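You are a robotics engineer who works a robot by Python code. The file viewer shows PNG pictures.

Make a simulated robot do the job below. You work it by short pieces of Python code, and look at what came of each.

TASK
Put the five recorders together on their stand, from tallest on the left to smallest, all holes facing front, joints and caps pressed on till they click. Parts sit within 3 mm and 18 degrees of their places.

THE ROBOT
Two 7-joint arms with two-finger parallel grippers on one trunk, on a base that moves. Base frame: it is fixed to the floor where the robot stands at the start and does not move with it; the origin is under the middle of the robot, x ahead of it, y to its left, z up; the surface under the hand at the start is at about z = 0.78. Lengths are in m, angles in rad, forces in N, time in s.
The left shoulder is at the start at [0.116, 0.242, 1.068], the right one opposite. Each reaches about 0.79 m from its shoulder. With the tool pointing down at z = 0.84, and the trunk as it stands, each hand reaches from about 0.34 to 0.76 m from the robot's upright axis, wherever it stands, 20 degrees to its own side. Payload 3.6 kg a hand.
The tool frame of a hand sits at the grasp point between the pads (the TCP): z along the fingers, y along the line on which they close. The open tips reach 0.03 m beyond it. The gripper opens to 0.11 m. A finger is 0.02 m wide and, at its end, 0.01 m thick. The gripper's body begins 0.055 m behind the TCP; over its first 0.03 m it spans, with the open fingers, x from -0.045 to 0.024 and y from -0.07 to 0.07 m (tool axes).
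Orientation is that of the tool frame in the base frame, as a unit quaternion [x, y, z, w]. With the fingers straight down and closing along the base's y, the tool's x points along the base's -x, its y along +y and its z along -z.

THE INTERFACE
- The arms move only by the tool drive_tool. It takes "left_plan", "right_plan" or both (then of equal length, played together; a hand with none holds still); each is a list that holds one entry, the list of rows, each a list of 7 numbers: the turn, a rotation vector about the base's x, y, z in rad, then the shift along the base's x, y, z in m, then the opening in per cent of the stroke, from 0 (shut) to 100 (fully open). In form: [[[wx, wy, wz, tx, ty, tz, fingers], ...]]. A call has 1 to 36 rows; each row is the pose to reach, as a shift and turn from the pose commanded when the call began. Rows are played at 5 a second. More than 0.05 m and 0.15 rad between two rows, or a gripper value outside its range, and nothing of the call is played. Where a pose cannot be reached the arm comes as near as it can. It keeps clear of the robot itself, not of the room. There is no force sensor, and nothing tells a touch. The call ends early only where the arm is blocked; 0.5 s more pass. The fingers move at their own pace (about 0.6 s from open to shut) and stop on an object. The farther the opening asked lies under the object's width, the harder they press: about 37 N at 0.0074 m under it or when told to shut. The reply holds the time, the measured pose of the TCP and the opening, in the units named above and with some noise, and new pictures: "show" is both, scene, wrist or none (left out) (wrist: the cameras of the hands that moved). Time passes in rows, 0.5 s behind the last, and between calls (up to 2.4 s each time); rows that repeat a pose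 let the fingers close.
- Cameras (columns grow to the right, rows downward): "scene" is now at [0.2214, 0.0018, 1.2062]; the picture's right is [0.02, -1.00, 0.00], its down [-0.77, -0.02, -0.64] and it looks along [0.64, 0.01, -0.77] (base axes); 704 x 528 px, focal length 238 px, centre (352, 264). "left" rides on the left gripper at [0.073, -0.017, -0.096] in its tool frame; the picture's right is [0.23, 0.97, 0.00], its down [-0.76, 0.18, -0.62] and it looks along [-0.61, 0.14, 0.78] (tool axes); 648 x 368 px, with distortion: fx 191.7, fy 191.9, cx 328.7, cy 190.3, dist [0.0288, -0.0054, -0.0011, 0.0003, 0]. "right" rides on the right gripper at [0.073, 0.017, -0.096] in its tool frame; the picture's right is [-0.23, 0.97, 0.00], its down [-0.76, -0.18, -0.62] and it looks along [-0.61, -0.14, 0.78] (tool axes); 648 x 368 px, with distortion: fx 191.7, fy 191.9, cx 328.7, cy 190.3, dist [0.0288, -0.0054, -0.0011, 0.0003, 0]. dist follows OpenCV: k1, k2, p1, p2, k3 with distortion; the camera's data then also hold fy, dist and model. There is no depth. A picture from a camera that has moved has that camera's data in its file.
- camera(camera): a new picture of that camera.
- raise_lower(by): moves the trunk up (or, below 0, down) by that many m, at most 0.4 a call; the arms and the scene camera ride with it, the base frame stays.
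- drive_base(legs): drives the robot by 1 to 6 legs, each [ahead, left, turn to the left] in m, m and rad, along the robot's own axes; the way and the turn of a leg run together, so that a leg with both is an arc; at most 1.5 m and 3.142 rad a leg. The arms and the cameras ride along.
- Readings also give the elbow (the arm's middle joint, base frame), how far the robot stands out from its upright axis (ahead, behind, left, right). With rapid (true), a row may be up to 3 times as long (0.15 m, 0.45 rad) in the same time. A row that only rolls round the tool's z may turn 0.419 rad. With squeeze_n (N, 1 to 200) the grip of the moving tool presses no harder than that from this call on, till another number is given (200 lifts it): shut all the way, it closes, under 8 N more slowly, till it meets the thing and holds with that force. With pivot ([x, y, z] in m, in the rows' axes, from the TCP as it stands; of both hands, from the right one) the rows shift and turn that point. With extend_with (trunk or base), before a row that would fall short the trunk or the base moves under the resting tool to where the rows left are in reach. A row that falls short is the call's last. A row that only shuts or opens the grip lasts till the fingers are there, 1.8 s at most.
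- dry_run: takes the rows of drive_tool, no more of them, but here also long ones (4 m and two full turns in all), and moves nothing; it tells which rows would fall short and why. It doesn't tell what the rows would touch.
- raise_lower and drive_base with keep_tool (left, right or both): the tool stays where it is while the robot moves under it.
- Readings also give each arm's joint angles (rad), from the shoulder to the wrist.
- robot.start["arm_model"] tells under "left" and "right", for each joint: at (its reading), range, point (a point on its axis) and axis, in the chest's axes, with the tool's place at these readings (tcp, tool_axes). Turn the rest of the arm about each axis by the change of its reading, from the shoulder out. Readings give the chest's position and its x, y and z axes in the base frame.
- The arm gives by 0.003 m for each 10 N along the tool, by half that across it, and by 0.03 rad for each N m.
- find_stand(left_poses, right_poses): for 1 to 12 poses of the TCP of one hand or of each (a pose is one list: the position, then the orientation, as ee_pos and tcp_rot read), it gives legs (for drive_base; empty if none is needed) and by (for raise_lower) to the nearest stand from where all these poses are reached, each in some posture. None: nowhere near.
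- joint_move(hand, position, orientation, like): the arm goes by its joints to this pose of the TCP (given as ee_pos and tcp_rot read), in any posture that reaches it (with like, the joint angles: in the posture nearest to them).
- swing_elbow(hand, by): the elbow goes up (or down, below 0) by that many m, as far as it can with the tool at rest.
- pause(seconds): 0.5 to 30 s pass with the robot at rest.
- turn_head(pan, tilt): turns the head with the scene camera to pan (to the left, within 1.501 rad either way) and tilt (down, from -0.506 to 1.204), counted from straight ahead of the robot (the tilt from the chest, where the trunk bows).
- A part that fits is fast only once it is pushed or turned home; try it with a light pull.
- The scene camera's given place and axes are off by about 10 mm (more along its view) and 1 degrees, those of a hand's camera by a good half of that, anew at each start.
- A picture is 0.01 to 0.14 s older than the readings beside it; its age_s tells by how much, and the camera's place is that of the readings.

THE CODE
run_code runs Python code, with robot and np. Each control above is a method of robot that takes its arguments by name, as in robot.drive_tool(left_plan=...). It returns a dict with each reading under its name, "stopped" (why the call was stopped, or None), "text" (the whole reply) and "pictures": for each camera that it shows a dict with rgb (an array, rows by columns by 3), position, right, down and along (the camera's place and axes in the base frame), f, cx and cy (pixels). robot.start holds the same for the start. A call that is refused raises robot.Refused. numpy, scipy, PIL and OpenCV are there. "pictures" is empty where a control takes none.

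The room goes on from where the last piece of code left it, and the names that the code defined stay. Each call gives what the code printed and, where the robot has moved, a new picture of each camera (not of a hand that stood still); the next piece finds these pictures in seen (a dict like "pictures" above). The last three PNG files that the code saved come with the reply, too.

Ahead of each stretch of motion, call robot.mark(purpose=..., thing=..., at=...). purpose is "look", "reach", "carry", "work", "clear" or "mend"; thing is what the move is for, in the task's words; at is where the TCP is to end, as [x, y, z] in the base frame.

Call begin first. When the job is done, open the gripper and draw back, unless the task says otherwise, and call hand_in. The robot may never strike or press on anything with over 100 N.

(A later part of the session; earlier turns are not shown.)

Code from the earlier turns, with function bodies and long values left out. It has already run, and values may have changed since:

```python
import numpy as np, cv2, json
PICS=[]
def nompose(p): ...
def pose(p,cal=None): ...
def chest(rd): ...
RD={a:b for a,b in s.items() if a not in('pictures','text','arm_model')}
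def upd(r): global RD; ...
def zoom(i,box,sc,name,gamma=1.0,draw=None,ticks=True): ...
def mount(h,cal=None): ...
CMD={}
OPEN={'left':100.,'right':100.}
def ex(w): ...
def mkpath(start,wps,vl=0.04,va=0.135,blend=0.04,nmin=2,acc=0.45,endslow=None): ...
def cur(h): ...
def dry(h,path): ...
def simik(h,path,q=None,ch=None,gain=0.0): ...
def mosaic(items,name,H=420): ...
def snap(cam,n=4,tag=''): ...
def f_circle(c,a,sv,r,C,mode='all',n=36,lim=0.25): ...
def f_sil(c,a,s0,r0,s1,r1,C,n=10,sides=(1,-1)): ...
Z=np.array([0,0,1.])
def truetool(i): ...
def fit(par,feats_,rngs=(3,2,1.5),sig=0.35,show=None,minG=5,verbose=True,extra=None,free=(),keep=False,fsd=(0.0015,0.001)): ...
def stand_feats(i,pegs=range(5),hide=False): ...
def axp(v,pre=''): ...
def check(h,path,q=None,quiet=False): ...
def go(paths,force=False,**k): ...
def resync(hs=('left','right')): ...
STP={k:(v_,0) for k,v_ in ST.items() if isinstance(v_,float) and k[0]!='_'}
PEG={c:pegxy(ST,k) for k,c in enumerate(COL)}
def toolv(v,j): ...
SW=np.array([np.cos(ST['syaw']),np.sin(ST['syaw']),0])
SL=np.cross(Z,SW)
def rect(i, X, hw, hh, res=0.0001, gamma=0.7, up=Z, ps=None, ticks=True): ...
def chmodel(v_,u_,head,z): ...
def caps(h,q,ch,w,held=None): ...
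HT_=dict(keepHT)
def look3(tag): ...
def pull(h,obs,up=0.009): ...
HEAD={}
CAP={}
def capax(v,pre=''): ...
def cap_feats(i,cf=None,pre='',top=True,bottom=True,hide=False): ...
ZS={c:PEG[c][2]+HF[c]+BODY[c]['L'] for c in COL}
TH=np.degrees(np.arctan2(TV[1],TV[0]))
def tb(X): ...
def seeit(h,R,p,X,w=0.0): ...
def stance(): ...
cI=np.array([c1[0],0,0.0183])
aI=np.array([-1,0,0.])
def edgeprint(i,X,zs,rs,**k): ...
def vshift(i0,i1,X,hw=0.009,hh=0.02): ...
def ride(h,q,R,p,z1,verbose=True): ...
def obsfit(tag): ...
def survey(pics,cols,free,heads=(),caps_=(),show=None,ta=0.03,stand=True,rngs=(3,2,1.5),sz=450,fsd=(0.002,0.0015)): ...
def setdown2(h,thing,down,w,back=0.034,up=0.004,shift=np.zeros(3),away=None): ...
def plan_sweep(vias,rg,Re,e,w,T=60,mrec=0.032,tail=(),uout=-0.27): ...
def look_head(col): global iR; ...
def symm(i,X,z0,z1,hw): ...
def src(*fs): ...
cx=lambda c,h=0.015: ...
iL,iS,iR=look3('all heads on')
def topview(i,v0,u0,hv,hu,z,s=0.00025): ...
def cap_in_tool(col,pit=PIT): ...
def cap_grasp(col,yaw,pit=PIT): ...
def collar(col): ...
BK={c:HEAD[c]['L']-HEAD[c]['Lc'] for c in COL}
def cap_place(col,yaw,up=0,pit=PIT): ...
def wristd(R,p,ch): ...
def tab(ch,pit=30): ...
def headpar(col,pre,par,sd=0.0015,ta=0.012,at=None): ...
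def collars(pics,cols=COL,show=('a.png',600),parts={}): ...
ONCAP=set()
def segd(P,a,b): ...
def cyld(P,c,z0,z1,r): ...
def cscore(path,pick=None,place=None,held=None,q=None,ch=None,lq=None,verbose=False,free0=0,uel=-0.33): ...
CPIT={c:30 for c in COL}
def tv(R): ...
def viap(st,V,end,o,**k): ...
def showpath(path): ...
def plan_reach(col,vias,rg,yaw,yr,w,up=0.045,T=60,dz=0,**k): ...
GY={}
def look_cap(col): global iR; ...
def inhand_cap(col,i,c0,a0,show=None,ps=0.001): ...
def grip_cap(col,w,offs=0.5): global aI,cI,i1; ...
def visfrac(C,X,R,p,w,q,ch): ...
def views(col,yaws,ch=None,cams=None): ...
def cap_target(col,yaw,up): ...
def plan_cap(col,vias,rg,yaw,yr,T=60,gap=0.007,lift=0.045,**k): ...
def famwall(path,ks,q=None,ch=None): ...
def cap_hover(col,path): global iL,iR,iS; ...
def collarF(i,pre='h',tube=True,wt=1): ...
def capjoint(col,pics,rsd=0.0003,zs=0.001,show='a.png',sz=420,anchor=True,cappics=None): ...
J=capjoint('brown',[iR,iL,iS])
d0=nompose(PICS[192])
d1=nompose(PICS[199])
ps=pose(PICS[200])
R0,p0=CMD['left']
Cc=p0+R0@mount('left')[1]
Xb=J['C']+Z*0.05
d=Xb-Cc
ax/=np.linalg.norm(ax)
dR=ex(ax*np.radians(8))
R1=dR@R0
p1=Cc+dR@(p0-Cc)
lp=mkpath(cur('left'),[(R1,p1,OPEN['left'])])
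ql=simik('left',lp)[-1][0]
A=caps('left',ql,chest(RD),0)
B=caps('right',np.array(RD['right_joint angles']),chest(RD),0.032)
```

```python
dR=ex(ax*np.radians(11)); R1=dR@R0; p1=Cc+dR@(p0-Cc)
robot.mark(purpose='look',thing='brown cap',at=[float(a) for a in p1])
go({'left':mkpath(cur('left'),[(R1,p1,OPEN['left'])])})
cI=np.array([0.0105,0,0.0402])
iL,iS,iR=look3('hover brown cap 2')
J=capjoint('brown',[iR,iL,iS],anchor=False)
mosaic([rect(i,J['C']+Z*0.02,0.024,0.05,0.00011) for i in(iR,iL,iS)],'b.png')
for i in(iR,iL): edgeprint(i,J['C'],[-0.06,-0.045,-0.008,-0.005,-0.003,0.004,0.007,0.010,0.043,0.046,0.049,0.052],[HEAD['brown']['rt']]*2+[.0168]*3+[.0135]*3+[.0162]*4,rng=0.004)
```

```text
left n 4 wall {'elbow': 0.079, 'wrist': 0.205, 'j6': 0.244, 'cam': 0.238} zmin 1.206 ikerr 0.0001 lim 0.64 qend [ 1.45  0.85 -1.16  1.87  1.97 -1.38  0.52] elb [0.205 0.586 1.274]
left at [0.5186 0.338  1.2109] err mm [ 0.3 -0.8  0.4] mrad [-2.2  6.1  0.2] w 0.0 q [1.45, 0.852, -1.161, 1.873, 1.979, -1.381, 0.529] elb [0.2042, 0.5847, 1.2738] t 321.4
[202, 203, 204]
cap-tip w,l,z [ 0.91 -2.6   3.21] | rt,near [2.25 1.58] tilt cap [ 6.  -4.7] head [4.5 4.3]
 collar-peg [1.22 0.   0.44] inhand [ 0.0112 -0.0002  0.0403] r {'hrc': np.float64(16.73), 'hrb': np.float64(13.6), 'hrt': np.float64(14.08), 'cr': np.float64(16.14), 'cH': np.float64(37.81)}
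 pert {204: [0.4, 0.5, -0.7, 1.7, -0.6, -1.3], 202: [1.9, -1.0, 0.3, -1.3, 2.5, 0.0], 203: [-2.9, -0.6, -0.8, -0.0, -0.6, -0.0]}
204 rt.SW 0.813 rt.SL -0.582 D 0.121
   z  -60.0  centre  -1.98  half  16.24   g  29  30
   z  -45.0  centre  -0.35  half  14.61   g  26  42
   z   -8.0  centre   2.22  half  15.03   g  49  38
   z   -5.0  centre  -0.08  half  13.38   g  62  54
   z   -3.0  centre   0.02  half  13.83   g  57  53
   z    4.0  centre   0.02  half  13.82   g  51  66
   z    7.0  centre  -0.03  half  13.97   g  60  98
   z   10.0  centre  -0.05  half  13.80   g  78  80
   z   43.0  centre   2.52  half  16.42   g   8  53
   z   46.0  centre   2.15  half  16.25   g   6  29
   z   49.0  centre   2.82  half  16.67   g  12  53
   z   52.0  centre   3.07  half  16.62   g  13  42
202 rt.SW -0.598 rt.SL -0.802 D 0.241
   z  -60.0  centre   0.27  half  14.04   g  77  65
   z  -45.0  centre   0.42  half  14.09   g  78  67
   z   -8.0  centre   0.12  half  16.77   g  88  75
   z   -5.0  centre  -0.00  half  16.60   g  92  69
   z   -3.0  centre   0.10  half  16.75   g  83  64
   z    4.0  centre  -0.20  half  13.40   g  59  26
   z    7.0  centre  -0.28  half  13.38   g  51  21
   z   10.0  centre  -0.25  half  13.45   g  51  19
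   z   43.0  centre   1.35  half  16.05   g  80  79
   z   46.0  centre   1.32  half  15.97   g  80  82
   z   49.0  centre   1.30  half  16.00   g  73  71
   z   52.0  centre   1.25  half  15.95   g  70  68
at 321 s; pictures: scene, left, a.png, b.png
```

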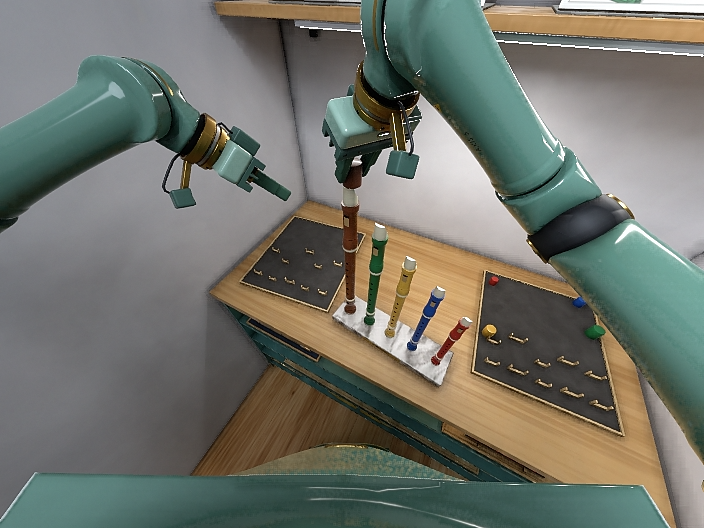

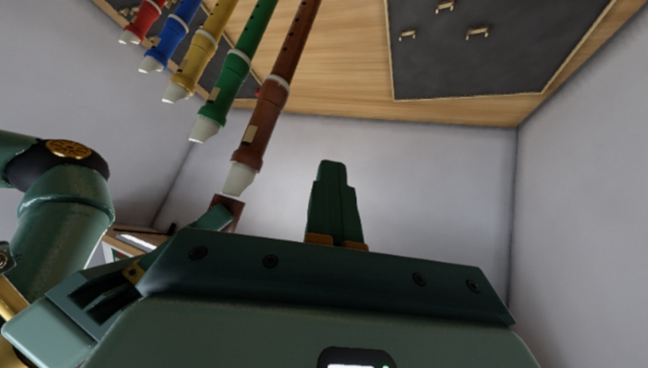

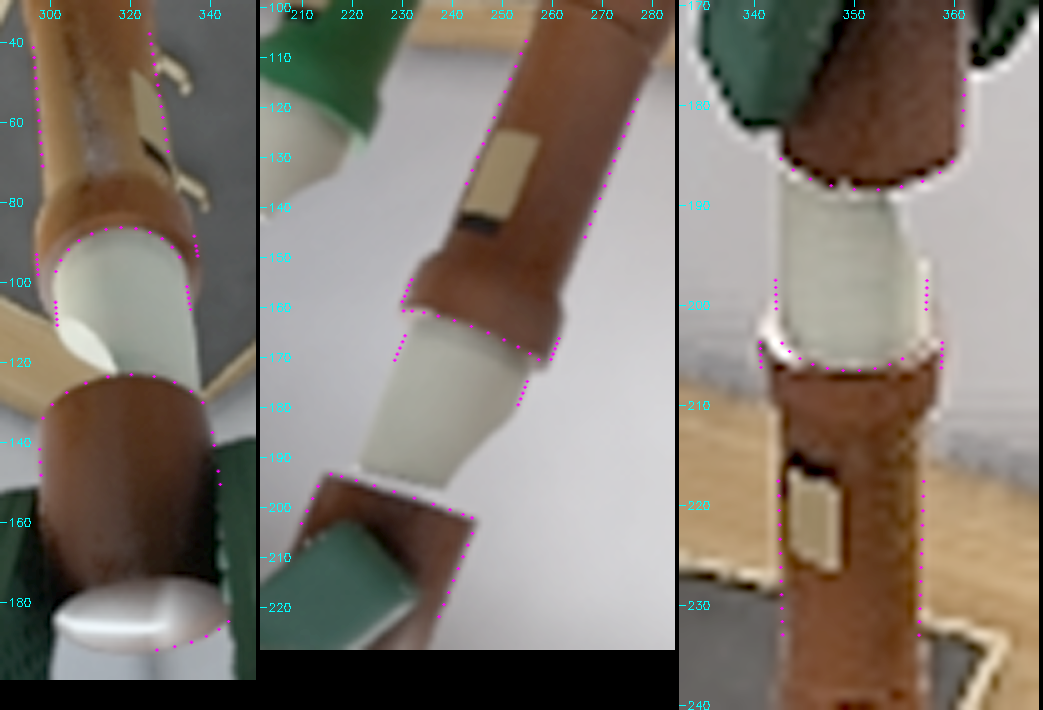

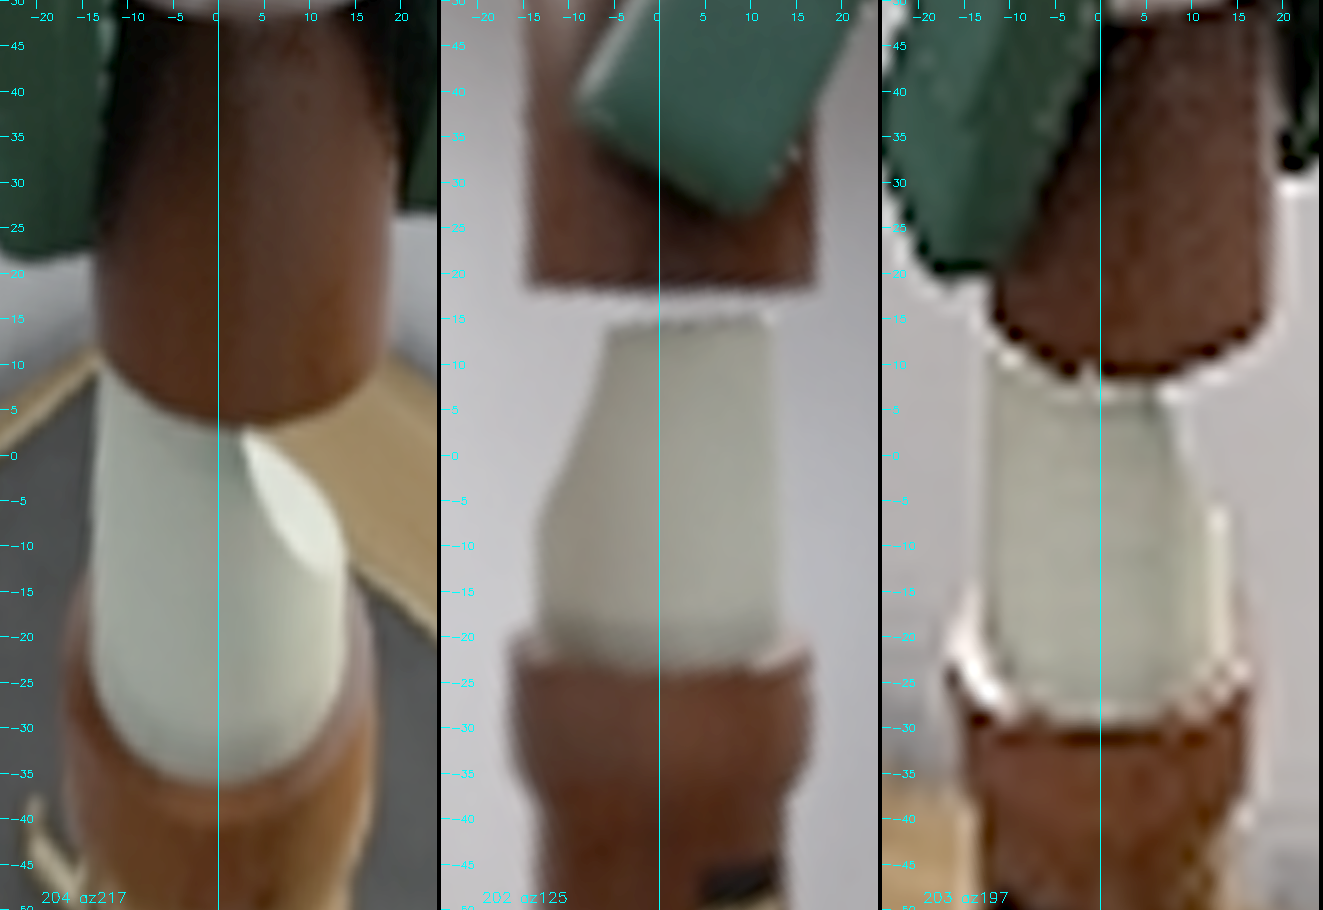

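```python
def cap_engage(col,dw,dl,gap,eng=0.010):
    global TGT
    R0,p0=CMD['right']; corr=-(dw*SW+dl*SL); TGT=(R0,p0+corr-Z*(gap+BK[col]))
    robot.mark(purpose='work',thing='%s cap'%col,at=[float(a) for a in TGT[1]])
    w1=(R0,p0+corr-Z*max(gap-0.003,0),0); w2=(R0,p0+corr-Z*(gap+eng),0)
    go({'right':mkpath(cur('right'),[w1],vl=0.006)+mkpath(w1,[w2],vl=0.006,acc=0.6,endslow=0.6)})
    j=snap('left',4,'engage'); k=snap('right',4,'engage'); PICS[j]['fix']=pose(PICS[iL])
    mosaic([rect(i,J['C']+Z*0.02,0.024,0.05,0.00011) for i in(iL,j,k)],'b.png'); return j,k
cap_engage('brown',0.0013,-0.0027,0.0032)
```

```text
right n 7 wall {'elbow': 0.397, 'wrist': 0.629, 'j6': 0.556, 'cam': 0.629} zmin 1.173 ikerr 0.0000 lim 0.44 qend [ 1.36  0.17 -0.86  1.78  1.89 -2.42  1.62] elb [ 0.479 -0.098  1.238]
right at [0.5398 0.1988 1.2537] err mm [0.6 0.  1.6] mrad [-0.7  3.3  0.2] w 0.031 q [1.367, 0.175, -0.873, 1.784, 1.89, -2.409, 1.623] elb [0.4786, -0.1012, 1.2403] t 323.1
at 323 s; pictures: scene, right, b.png
```

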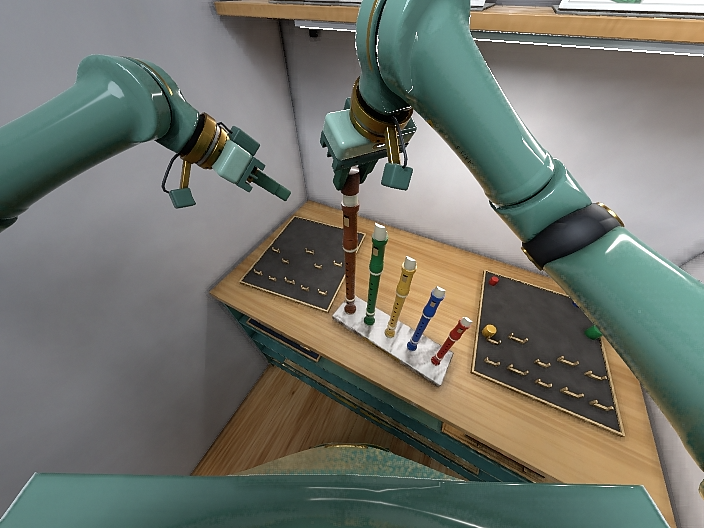

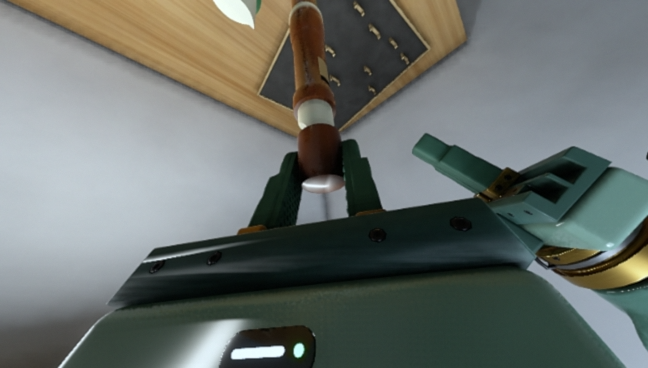

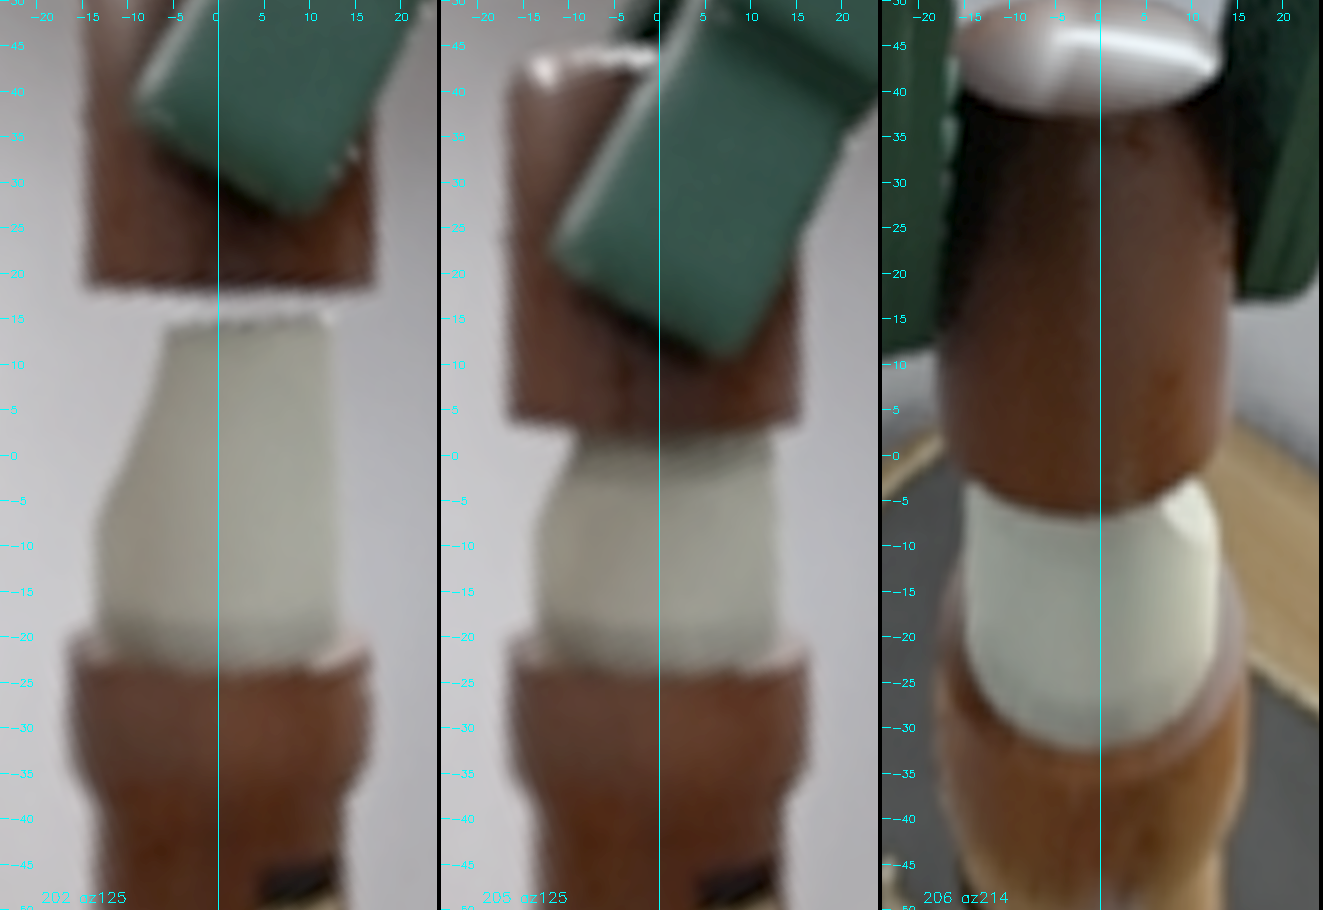

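```python
def cap_press(col,left,over=0.006,corr=np.zeros(3),vl=0.006):
    R0,p0=CMD['right']; w1=(R0,p0+corr-Z*min(0.006,left*0.3),0); w2=(R0,p0+corr-Z*(left+over),0)
    go({'right':mkpath(cur('right'),[w1,w2],vl=vl,acc=0.6,endslow=0.3,blend=0.002)})
    j=snap('left',4,'press cap'); k=snap('right',4,'press cap'); PICS[j]['fix']=pose(PICS[iL])
    mosaic([rect(i,J['C']+Z*0.01,0.024,0.04,0.0001) for i in(j,k)],'b.png'); return j,k
cap_press('brown',0.0235,corr=J['rt']*0.0006)
```

```text
right n 8 wall {'elbow': 0.394, 'wrist': 0.63, 'j6': 0.559, 'cam': 0.63} zmin 1.147 ikerr 0.0000 lim 0.46 qend [ 1.27  0.18 -0.86  1.82  1.79 -2.38  1.58] elb [ 0.473 -0.101  1.212]
right at [0.5377 0.1971 1.2282] err mm [-1.9 -1.2  5.6] mrad [ 1.1 -0.1  0.3] w 0.031 q [1.288, 0.176, -0.862, 1.82, 1.817, -2.4, 1.597] elb [0.4746, -0.0983, 1.2173] t 324.9
at 325 s; pictures: scene, right, b.png
```

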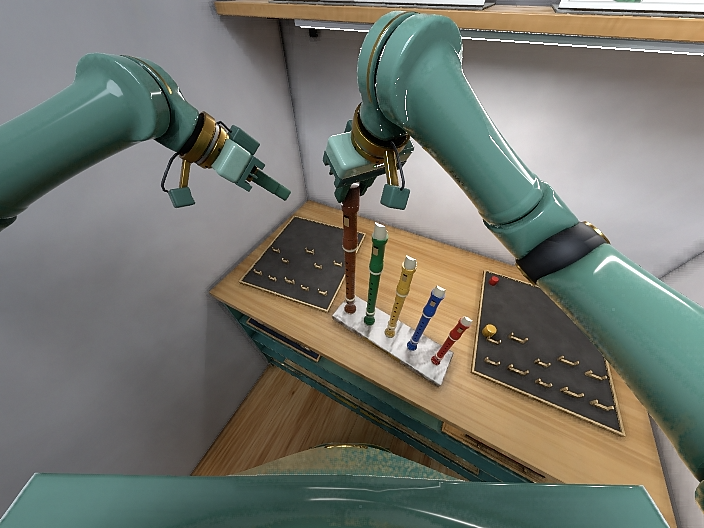

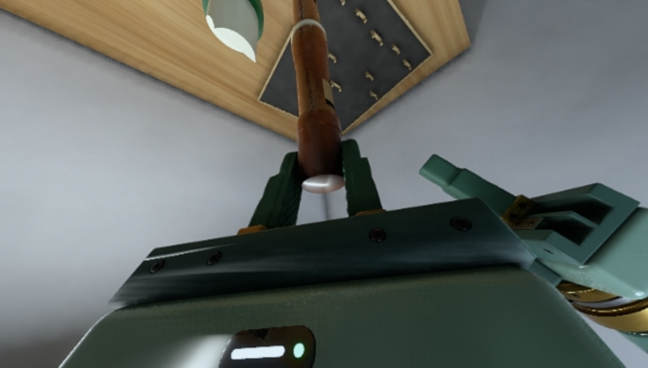

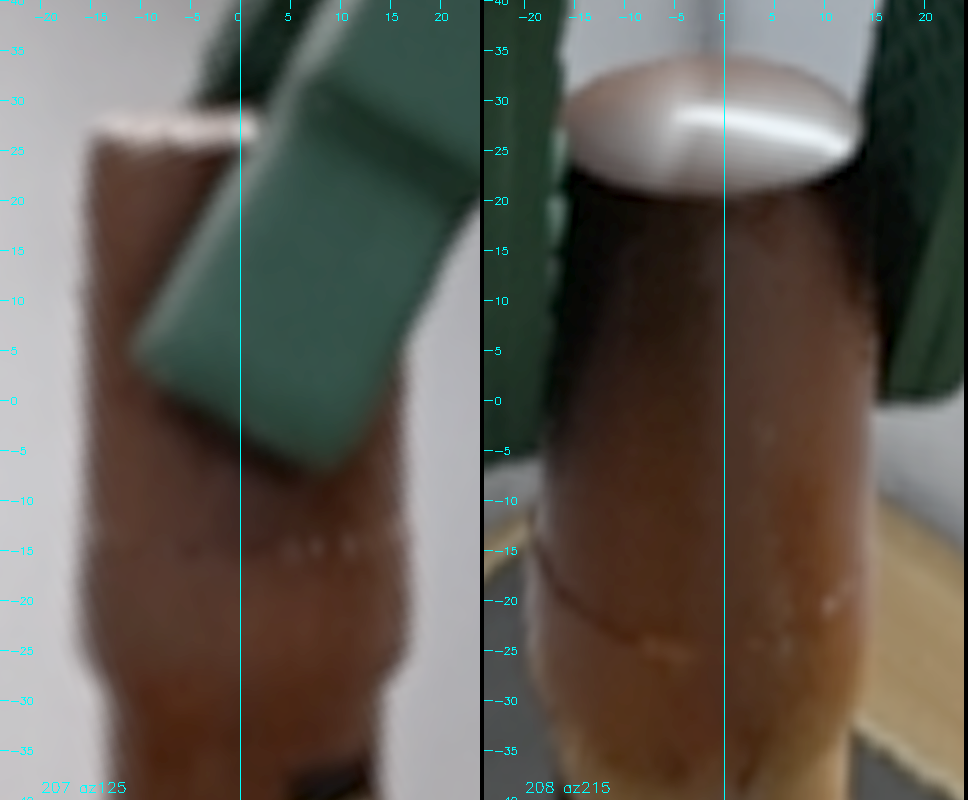

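```python
def cap_pull(col,up=0.0085):
    j0,j=pull('right','left',up); k2=snap('right',4,'pull cap'); T=PEG[col].copy(); T[2]=ZS[col]
    print('ring rise',vshift(j0,j,T+Z*0.003,hh=0.012),'collar rise',vshift(j0,j,J['C']-Z*0.012,0.02,hh=0.010),'top rise',vshift(j0,j,J['C']+Z*CAP[col]['H'],0.02,hh=0.008))
    mosaic([rect(j_,J['C']-Z*0.035,0.024,0.08,0.00018) for j_ in (j0,j)]+[rect(k2,J['C']-Z*0.0,0.024,0.05,0.00012)],'b.png')
cap_pull('brown')
```

```text
right at [0.5396 0.1978 1.2317] err mm [-0.1 -0.5  0.6] mrad [-2.8  3.2 -1.9] w 0.031 q [1.307, 0.176, -0.867, 1.806, 1.834, -2.398, 1.599] elb [0.4758, -0.0999, 1.2232] t 325.8
ring rise (np.float64(4.6), 1.0) collar rise (np.float64(4.2), 1.0) top rise (np.float64(4.2), 0.99)
at 326 s; pictures: scene, right, b.png
```

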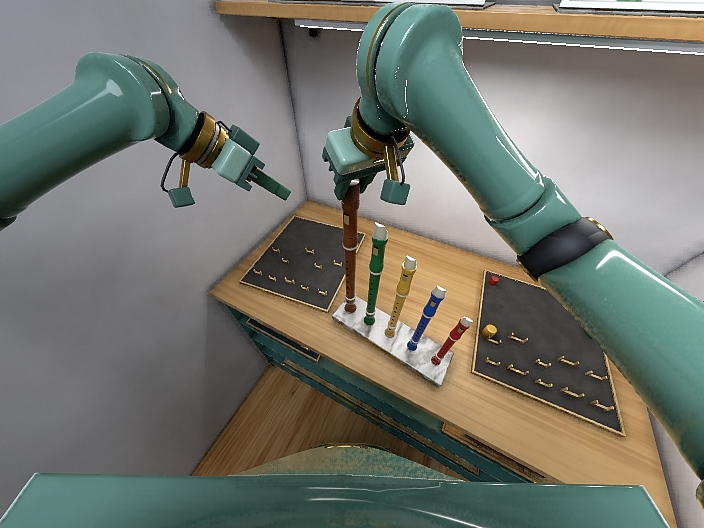

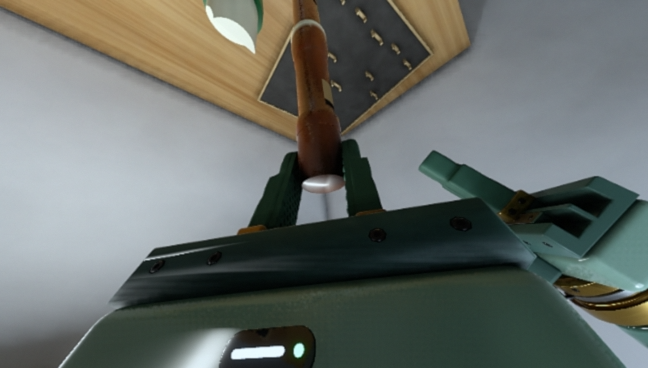

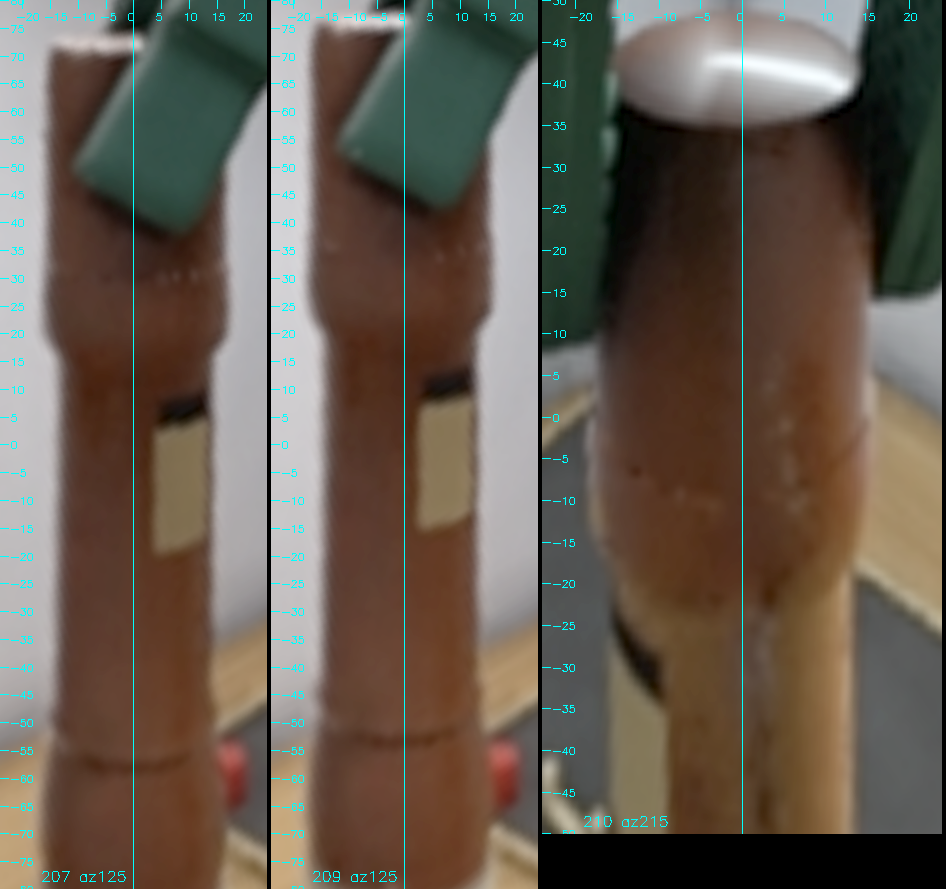

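```python
setdown2('right','brown cap',0.0048,0.046,0.04,0.006,-(0.8*SW+0.5*SL)*0.0004)
ONCAP.add('brown'); HT_['brown']=collar('brown')[2]+CAP['brown']['H']-PEG['brown'][2]
S=stance()
for z in(1.26,1.24,1.22):
    ch=chmodel(S[0],S[1],TH+S[2],z); R0,p0=CMD['left']
    print(z,[round(wristd(*cap_grasp('green',y,pit),ch),3) for pit in(30,35) for y in(-30,-15)],[seeit('left',R0,p0+Z*(z-S[3]),collar('green')+Z*h) for h in(0.04,0.05,0.06)])
```

```text
right n 7 wall {'elbow': 0.383, 'wrist': 0.614, 'j6': 0.538, 'cam': 0.613} zmin 1.15 ikerr 0.0001 lim 0.43 qend [ 1.42  0.23 -0.89  1.85  2.   -2.43  1.7 ] elb [ 0.485 -0.114  1.256]
right at [0.527  0.1825 1.2679] err mm [ 1.6 -1.2  1. ] mrad [-0.4  1.2 -0.6] w 0.0462 q [1.422, 0.23, -0.888, 1.854, 2.0, -2.431, 1.709] elb [0.4858, -0.1171, 1.2555] t 327.8
1.26 [np.float64(0.57), np.float64(0.57), np.float64(0.561), np.float64(0.561)] ['[180, 184] 0.9mm', '[176, 192] 0.9mm', '[172, 201] 0.9mm']
1.24 [np.float64(0.555), np.float64(0.556), np.float64(0.546), np.float64(0.546)] ['[172, 201] 0.9mm', '[168, 209] 0.9mm', '[163, 218]X 0.9mm']
1.22 [np.float64(0.541), np.float64(0.542), np.float64(0.531), np.float64(0.532)] ['[163, 218]X 0.9mm', '[159, 227]X 0.8mm', '[154, 236]X 0.8mm']
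at 328 s; pictures: scene, right
```

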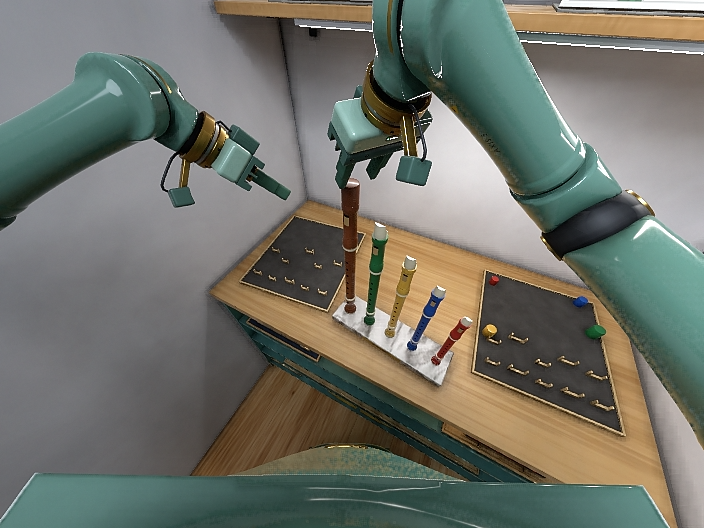

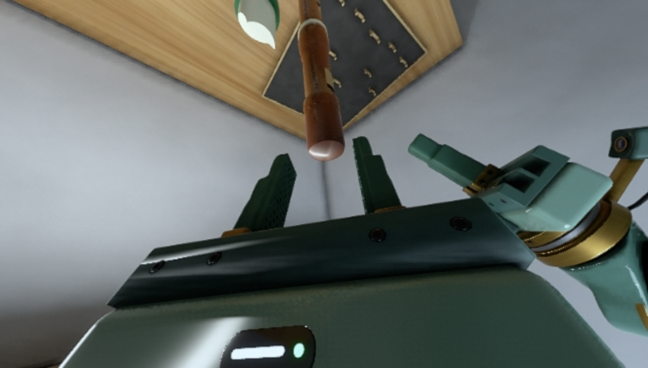

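```python
CPIT['green']=35; DZ=S[3]-1.24; print(DZ,tb(cur('right')[1]),tv(cur('right')[0]))
path=plan_reach('green',[[0.55,0.15,1.27,48,32],[0.66,-0.1,1.08,5,30]],[[0.03,0.04,0.015,10,4],[0.03,0.03,0.03,8,5]],-20,10,0.044,up=0.04,dz=DZ,T=50,free0=2)
famwall(path,range(2,len(path),3))
qe=simik('right',path)[-1][0]; q2,ch2=ride('right',qe,path[-1][0],path[-1][1],1.24)
ride('left',np.array(RD['left_joint angles']),*CMD['left'],1.24)
cscore([(path[-1][0],path[-1][1]-Z*(DZ+x),40) for x in(0,0.02,0.04)],pick='green',q=q2,ch=ch2,verbose=True)
```

```text
0.06289999999999996 [0.484 0.275 1.267] (np.float64(56.8), np.float64(30.1))
opt 157 24.8 [0.569, 0.217, 1.26, 68.19, 31.6, 0.713, -0.054, 1.058, 10.268, 23.766, -37.144]
cost 24.8 n 22 {'rec arm': 0.141, 'caps': 0.114, 'wall arm': 0.1, 'shelf': 0.109, 'table': 0.119, 'left': 0.104, 'rec hand': 0.015, 'wall hand': 0.072, 'lim': 0.042} dq 0.11 q [ 0.19  0.86  0.12  1.22  0.78 -1.26  1.09] elb [ 0.355 -0.307  1.107] prof [16, 14, 36, 65, 74, 94, 99, 99, 99, 99, 99, 99, 99, 99, 99, 99, 99, 99, 99, 99, 99, 99]
every row is in reach
[0.491 0.268 1.266] (np.float64(56.9), np.float64(30.2)) 42
[0.511 0.248 1.265] (np.float64(57.2), np.float64(30.6)) 42
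[0.539 0.22  1.262] (np.float64(57.6), np.float64(31.1)) 42
[0.565 0.191 1.256] (np.float64(56.8), np.float64(31.3)) 42
[0.583 0.161 1.237] (np.float64(52.6), np.float64(30.9)) 42
[0.596 0.131 1.214] (np.float64(47.2), np.float64(30.1)) 41
[0.61  0.102 1.191] (np.float64(41.8), np.float64(29.4)) 41
[0.624 0.072 1.168] (np.float64(36.3), np.float64(28.6)) 41
[0.638 0.042 1.145] (np.float64(30.9), np.float64(27.8)) 41
[0.651 0.013 1.122] (np.float64(25.4), np.float64(27.1)) 41
[ 0.665 -0.017  1.099] (np.float64(20.0), np.float64(26.3)) 40
[ 0.679 -0.047  1.076] (np.float64(14.6), np.float64(25.6)) 40
[ 0.69  -0.079  1.055] (np.float64(9.2), np.float64(25.5)) 40
[ 0.697 -0.114  1.037] (np.float64(4.0), np.float64(26.5)) 40
[ 0.704 -0.149  1.021] (np.float64(-1.1), np.float64(27.8)) 40
[ 0.71  -0.185  1.004] (np.float64(-6.2), np.float64(29.1)) 40
[ 0.716 -0.221  0.987] (np.float64(-11.4), np.float64(30.4)) 40
[ 0.722 -0.257  0.97 ] (np.float64(-16.5), np.float64(31.7)) 40
[ 0.728 -0.292  0.953] (np.float64(-21.6), np.float64(33.0)) 40
[ 0.733 -0.324  0.938] (np.float64(-26.2), np.float64(34.1)) 40
[ 0.737 -0.344  0.929] (np.float64(-29.0), np.float64(34.8)) 40
[ 0.738 -0.351  0.926] (np.float64(-30.0), np.float64(35.0)) 40
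2 sim elb [ 0.504 -0.076  1.23 ] 1.30:r143,w285 1.26:r143,w306 1.23:r143,w332 1.21:r112,w356
5 sim elb [ 0.49  -0.152  1.185] 1.26:r162,w207 1.22:r162,w229 1.19:r160,w256 1.16:r120,w285
8 sim elb [ 0.454 -0.213  1.144] 1.22:r167,w146 1.18:r167,w165 1.14:r167,w194 1.11:r142,w232 1.09:r104,w269
11 sim elb [ 0.417 -0.251  1.118] 1.20:r180,w108 1.16:r180,w126 1.12:r178,w156 1.08:r149,w202 1.06:r110,w258
14 sim elb [ 0.377 -0.29   1.109] 1.19:r168,w72 1.15:r167,w87 1.11:r164,w118 1.07:r162,w163 1.05:r150,w218
17 sim elb [ 0.351 -0.31   1.106] 1.19:r192,w55 1.15:r188,w68 1.11:r185,w97 1.07:r183,w140 1.05:r182,w190
20 sim elb [ 0.354 -0.308  1.106] 1.17:r234,w62 1.14:r231,w75 1.11:r229,w100 1.08:r228,w135 1.06:r207,w176
ride [ 0.2   0.86  0.11  1.21  0.77 -1.26  1.09] ([0.355, -0.306, 1.044], np.float64(0.0001)) shelf 0.323
ride [ 1.45  0.85 -1.16  1.86  1.98 -1.38  0.52] ([0.096, 0.612, 1.21], np.float64(0.0001)) shelf 0.300
cost 3.6 n 3 {'rec arm': 0.239, 'caps': 0.053, 'wall arm': 0.105, 'shelf': 0.323, 'table': 0.016, 'left': 0.619, 'rec hand': 0.231, 'wall hand': 0.072, 'lim': 0.104} dq 0.07 q [ 0.24  0.82  0.05  1.07  0.7  -1.12  1.04] elb [ 0.36  -0.292  1.035] prof [99, 99, 99]
at 328 s; pictures: scene
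```

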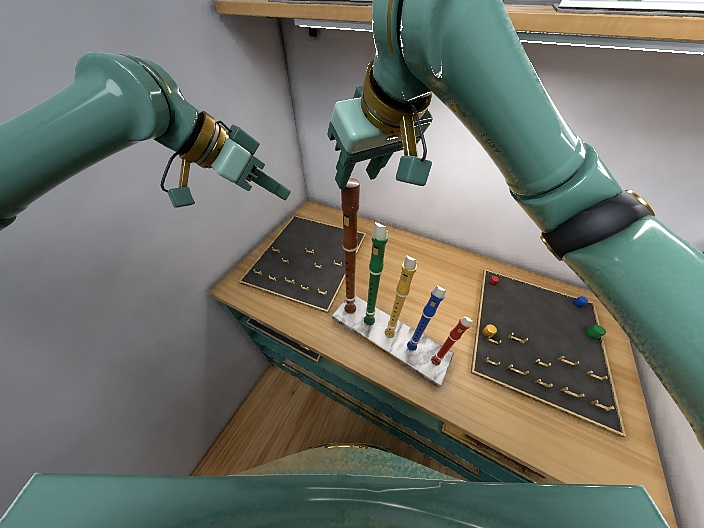

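```python
Rg,pg=cap_grasp('green',GY['green'],CPIT['green'])
robot.mark(purpose='reach',thing='green cap',at=[float(a) for a in pg])
go({'right':path})
r=upd(robot.raise_lower(by=-DZ)); print(r['stopped'],r['text'][:200]); resync(); print(stance(),tb(cur('right')[1]),tv(cur('right')[0]),tb(cur('left')[1]),RD['right_joint angles'])
look_cap('green')
```

```text
right n 22 wall {'elbow': 0.097, 'wrist': 0.122, 'j6': 0.199, 'cam': 0.149} zmin 0.932 ikerr 0.0001 lim 0.42 qend [ 0.19  0.86  0.12  1.22  0.78 -1.26  1.09] elb [ 0.294 -0.366  1.107]
right at [ 0.6619 -0.4771  0.926 ] err mm [-0.9  1.   0.1] mrad [ 5.9 -2.5  1.2] w 0.044 q [0.18, 0.873, 0.112, 1.227, 0.789, -1.255, 1.1] elb [0.2929, -0.3698, 1.1109] t 333.2
None time_s: 334.5
left_ee_pos: [0.5173, 0.3376, 1.1498]
left_tcp_rot: [0.268, 0.9, -0.166, 0.3]
left_width: 0.0
left_joint angles: [1.457, 0.869, -1.108, 1.932, 1.974, -1.417, 0.581]
left_elbow: [0.2163, 
(np.float64(0.058), np.float64(0.0839), np.float64(25.9), 1.2414) [ 0.738 -0.351  0.863] (np.float64(-30.0), np.float64(35.0)) [0.448 0.425 1.15 ] [0.194, 0.752, 0.311, 1.276, 0.707, -1.328, 0.991]
off right [-0.8 -0.   0.6] [-0.6  0.4 -1. ]
x=0.6731(0.4) y=-0.4874(0.5) z=0.7877(0.4) H=0.0334(0.4) r=0.0150(0.1)
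 res {211: (41, 0.17)}
moved by [-1.   0.1 -0.1  0.3]
at 335 s; pictures: scene, right, left, a.png, b.png
```

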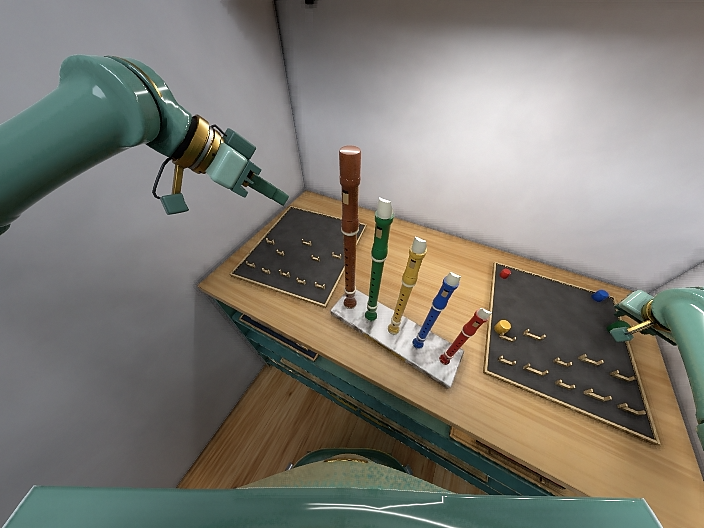

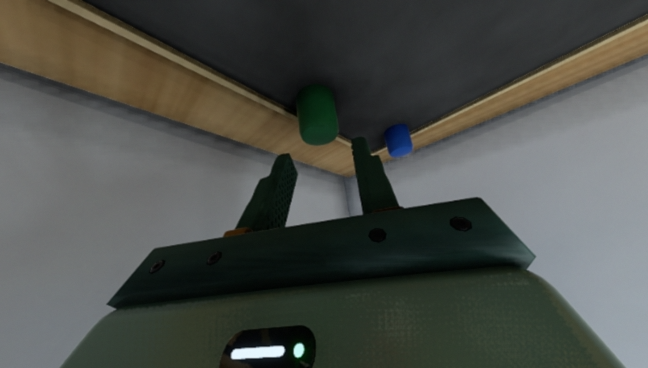

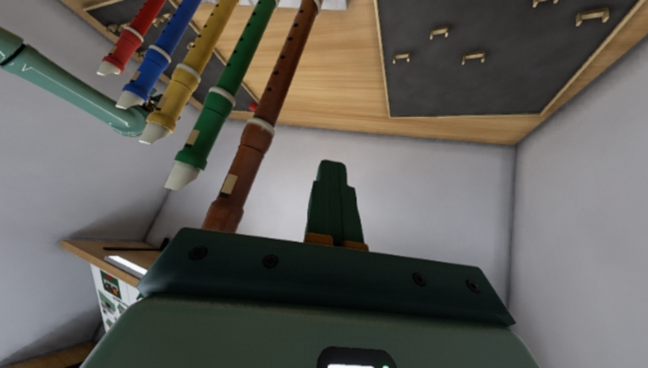

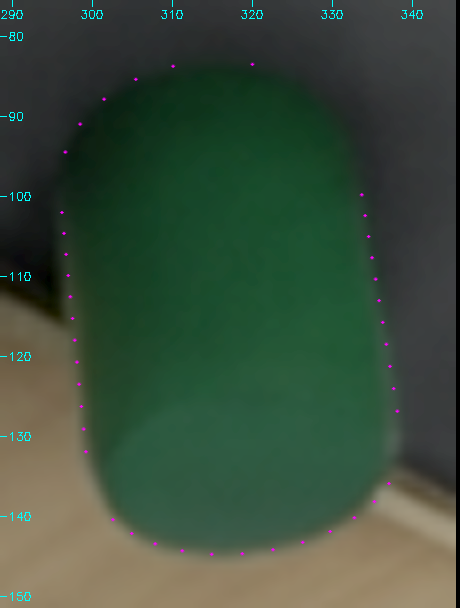

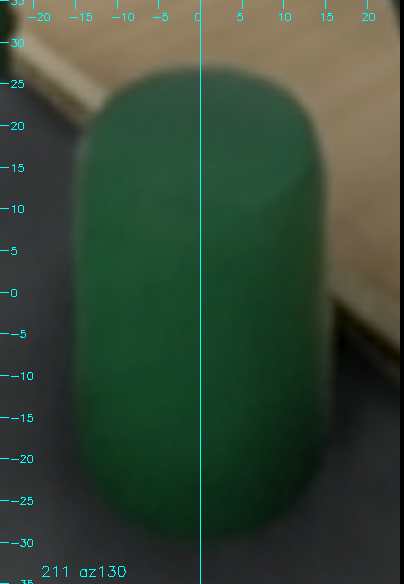

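```python
grip_cap('green',0.044,offs=0.7)
views('green',range(30,91,15))
path=plan_cap('green',[[0.69,-0.1,1.0,4,28],[0.575,0.09,1.225,50,35]],[[0.03,0.03,0.03,8,5],[0.03,0.03,0.012,10,4]],56,6,T=50,gap=0.010)
famwall(path,range(2,len(path),3))
```

```text
right n 6 wall {'elbow': 0.123, 'wrist': 0.121, 'j6': 0.203, 'cam': 0.148} zmin 0.829 ikerr 0.0001 lim 1.11 qend [ 0.23  0.73  0.25  1.14  0.63 -1.17  0.95] elb [ 0.301 -0.336  1.016]
right at [ 0.664  -0.4785  0.8225] err mm [ 1.6 -0.6 -0.1] mrad [-0.7 -0.6 -1.4] w 0.0305 q [0.222, 0.724, 0.255, 1.147, 0.632, -1.175, 0.946] elb [0.3012, -0.3367, 1.0161] t 336.3
width 0.0305
expected [ 0.0096 -0.0009  0.0358] [-0.574 -0.    -0.819] nominal [0.0082 0.     0.0374]
x=0.0093(0.6) y=0.0001(0.3) z=0.0356(0.8) ay=0.0023(9.8) ap=0.0016(14.3) H=0.0335(0.3) r=0.0150(0.1)
 res {212: (11, 0.19)}
[0.0093 0.0001 0.0356] [-0.576  0.002 -0.818]
30   | xxxxxx  | ooooox [ 1.8   0.41 -1.24  2.09  2.11 -2.34  2.37] [ 0.523 -0.069  1.287]
45   | ooxoxo  | ooooox [ 1.72  0.49 -1.14  2.13  2.   -2.17  1.97] [ 0.528 -0.094  1.264]
60   | ooxoxx  | ooooox [ 1.6   0.54 -1.02  2.13  1.99 -2.07  1.58] [ 0.529 -0.11   1.234]
75   | ooxoox  | ooooox [ 1.52  0.57 -0.93  2.08  2.03 -1.97  1.2 ] [ 0.528 -0.122  1.216]
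90   | ooxoox  | ooooox [ 1.49  0.59 -0.89  2.    2.13 -1.9   0.84] [ 0.527 -0.129  1.208]
opt 126 28.2 [0.722, -0.101, 1.027, 23.399, 27.154, 0.603, 0.133, 1.218, 56.128, 37.356, 64.679]
cost 28.2 n 25 {'rec arm': 0.076, 'caps': 0.074, 'wall arm': 0.124, 'shelf': 0.116, 'table': 0.026, 'left': 0.152, 'rec hand': 0.009, 'wall hand': 0.072, 'lim': 0.034} dq 0.13 q [ 1.24  0.39 -0.76  2.17  1.95 -2.41  1.63] elb [ 0.509 -0.078  1.135] prof [99, 99, 99, 99, 99, 99, 99, 99, 99, 99, 99, 99, 99, 99, 99, 99, 99, 86, 51, 22, 8, 33, 33, 33, 33]
every row is in reach
[ 0.738 -0.351  0.833] (np.float64(-30.0), np.float64(35.0)) 0
[ 0.737 -0.346  0.86 ] (np.float64(-29.3), np.float64(34.9)) 0
[ 0.735 -0.319  0.888] (np.float64(-24.6), np.float64(34.0)) 0
[ 0.733 -0.285  0.909] (np.float64(-19.0), np.float64(33.0)) 0
[ 0.731 -0.252  0.931] (np.float64(-13.3), np.float64(31.9)) 0
[ 0.728 -0.218  0.952] (np.float64(-7.7), np.float64(30.8)) 0
[ 0.726 -0.184  0.974] (np.float64(-2.0), np.float64(29.8)) 0
[ 0.723 -0.15   0.995] (np.float64(3.7), np.float64(28.7)) 0
[ 0.721 -0.117  1.017] (np.float64(9.3), np.float64(27.7)) 0
[ 0.712 -0.086  1.04 ] (np.float64(15.0), np.float64(27.9)) 0
[ 0.697 -0.058  1.064] (np.float64(20.6), np.float64(29.1)) 0
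[ 0.682 -0.03   1.088] (np.float64(26.2), np.float64(30.4)) 0
[ 0.667 -0.001  1.113] (np.float64(31.8), np.float64(31.7)) 0
[0.652 0.027 1.137] (np.float64(37.5), np.float64(33.1)) 0
[0.637 0.055 1.161] (np.float64(43.1), np.float64(34.4)) 0
[0.623 0.083 1.186] (np.float64(48.7), np.float64(35.7)) 0
[0.607 0.111 1.209] (np.float64(54.1), np.float64(36.8)) 0
[0.581 0.139 1.221] (np.float64(57.2), np.float64(36.9)) 0
[0.551 0.165 1.225] (np.float64(58.7), np.float64(36.4)) 0
[0.521 0.19  1.229] (np.float64(60.2), np.float64(35.8)) 0
[0.497 0.21  1.23 ] (np.float64(61.4), np.float64(35.4)) 0
[0.485 0.221 1.224] (np.float64(62.0), np.float64(35.1)) 0
[0.485 0.221 1.217] (np.float64(62.0), np.float64(35.1)) 0
2 sim elb [ 0.351 -0.287  1.02 ] 1.10:r215,w60 1.06:r211,w84 1.02:r209,w120 0.99:r204,w165 0.98:r169,w213
5 sim elb [ 0.368 -0.277  1.023] 1.12:r171,w62 1.07:r167,w88 1.02:r164,w130 0.99:r162,w183 0.98:r143,w238
8 sim elb [ 0.412 -0.249  1.04 ] 1.12:r166,w91 1.08:r165,w117 1.04:r164,w158 1.01:r144,w213 1.00:r100,w271
11 sim elb [ 0.444 -0.231  1.063] 1.14:r183,w112 1.10:r183,w138 1.06:r162,w176 1.04:r130,w223
14 sim elb [ 0.483 -0.199  1.104] 1.17:r176,w151 1.14:r176,w176 1.10:r159,w208 1.08:r125,w241
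17 sim elb [ 0.514 -0.143  1.151] 1.21:r163,w209 1.18:r163,w234 1.15:r134,w264 1.13:r103,w291
20 sim elb [ 0.524 -0.085  1.189] 1.26:r128,w273 1.22:r128,w297 1.19:r122,w323 1.17:r89,w346
at 336 s; pictures: scene, right, a.png
```

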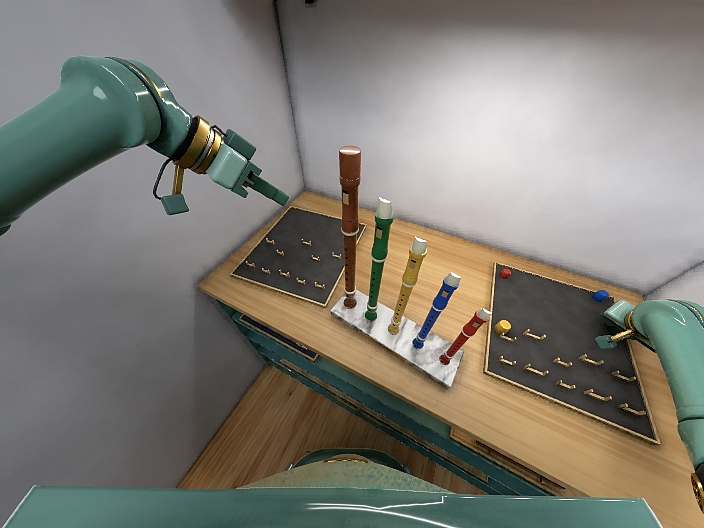

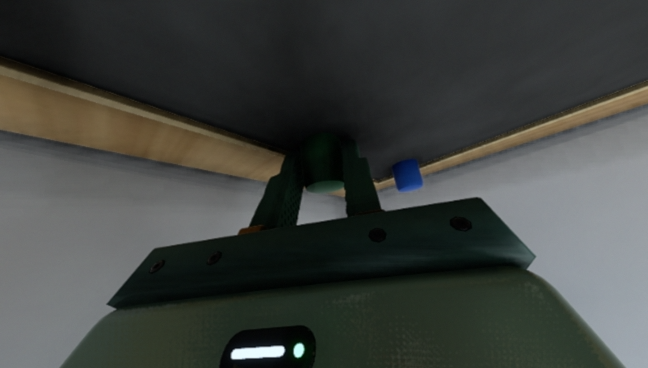

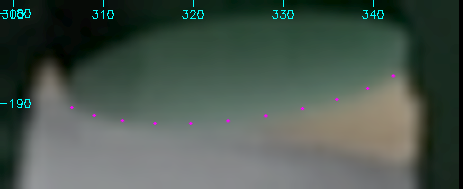

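```python
def capread(col):
    global J
    J=capjoint(col,[iR,iL,iS],anchor=False); k=HEAD[col]['Lc']/0.1164; H=HEAD[col]; g=J['c'][2]-J['C'][2]
    mosaic([rect(i,J['C']+Z*0.02*k,0.022,0.045,0.0001) for i in(iR,iL,iS)],'b.png')
    for i in(iR,iL): edgeprint(i,J['C'],[-0.06*k,-0.045*k,-0.008*k,-0.005*k,-0.003*k,0.004*k,0.007*k,0.010*k,g+0.002,g+0.004,g+0.006,g+0.008],[H['rt']]*2+[H['rc']]*3+[H['rb']]*3+[CAP[col]['r']]*4,rng=0.004)
cap_hover('green',path)
cI,aI=inhand_cap('green',iR,cI-aI*0.001,aI,ps=0.003); print(np.round(cI,4),np.round(aI,3))
capread('green')
```

```text
right n 23 wall {'elbow': 0.121, 'wrist': 0.122, 'j6': 0.205, 'cam': 0.149} zmin 0.839 ikerr 0.0001 lim 0.40 qend [ 1.4   0.4  -0.78  2.12  2.09 -2.42  1.68] elb [ 0.499 -0.168  1.181]
right at [0.5163 0.1302 1.2176] err mm [-0.4  0.5  0.4] mrad [-0.2  0.6 -3.6] w 0.0304 q [1.417, 0.41, -0.792, 2.119, 2.08, -2.391, 1.674] elb [0.4989, -0.1698, 1.1869] t 341.3
[215, 216, 217]
x=0.0064(0.5) y=-0.0011(0.2) z=0.0419(0.9) ay=-0.0042(9.4) ap=0.0223(13.4) H=0.0330(0.3) r=0.0149(0.1)
 res {217: (23, 0.22)}
[ 0.0064 -0.0011  0.0419] [-0.594 -0.002 -0.805]
cap-tip w,l,z [1.31 1.29 9.38] | rt,near [ 0.46 -1.78] tilt cap [20.8 21.7] head [-0.6  1.4]
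 collar-peg [ 0.74  0.5  -0.73] inhand [ 0.0067 -0.0009  0.0412] r {'hrc': np.float64(15.62), 'hrb': np.float64(12.71), 'hrt': np.float64(12.97), 'cr': np.float64(14.91), 'cH': np.float64(32.84)}
 pert {217: [-0.3, -4.8, -1.0, -0.7, -3.2, 0.9], 215: [0.9, 4.2, 1.3, -0.8, 4.7, 0.8], 216: [-2.0, -0.7, -0.3, -0.1, -0.3, 0.8]}
217 rt.SW 0.858 rt.SL -0.514 D 0.130
   z  -53.2  centre  -0.18  half  13.61   g  24  47
   z  -39.9  centre  -0.70  half  14.59   g  19  37
   z   -7.1  centre   2.32  half  13.58   g  33  41
   z   -4.4  centre   1.87  half  14.13   g  44  59
   z   -2.7  centre   1.65  half  14.31   g  41  60
   z    3.5  centre   0.17  half  14.62   g  31  62
   z    6.2  centre   0.10  half  13.15   g  46  97
   z    8.9  centre  -0.10  half  12.90   g  42 128
   z   42.4  centre   0.45  half  14.77   g  31  53
   z   44.4  centre   0.52  half  14.80   g  21  61
   z   46.4  centre   1.30  half  15.92   g  19  74
   z   48.4  centre   1.22  half  15.75   g  17  72
215 rt.SW -0.745 rt.SL -0.667 D 0.289
   z  -53.2  centre  -0.10  half  12.74   g  66  67
   z  -39.9  centre   0.15  half  12.94   g  68  48
   z   -7.1  centre  -0.18  half  15.23   g  69  70
   z   -4.4  centre  -0.25  half  15.16   g  70  68
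   z   -2.7  centre  -0.28  half  15.18   g  64  64
   z    3.5  centre  -0.58  half  11.77   g  45   9
   z    6.2  centre  -0.45  half  11.80   g  37   5
   z    8.9  centre  -0.18  half  11.92   g  33   8
   z   42.4  centre  -1.98  half  15.05   g  48  64
   z   44.4  centre  -2.03  half  15.00   g  63  71
   z   46.4  centre  -1.88  half  15.15   g  59  35
   z   48.4  centre  -0.10  half  16.92   g  55  50
at 341 s; pictures: scene, right, a.png, b.png
```

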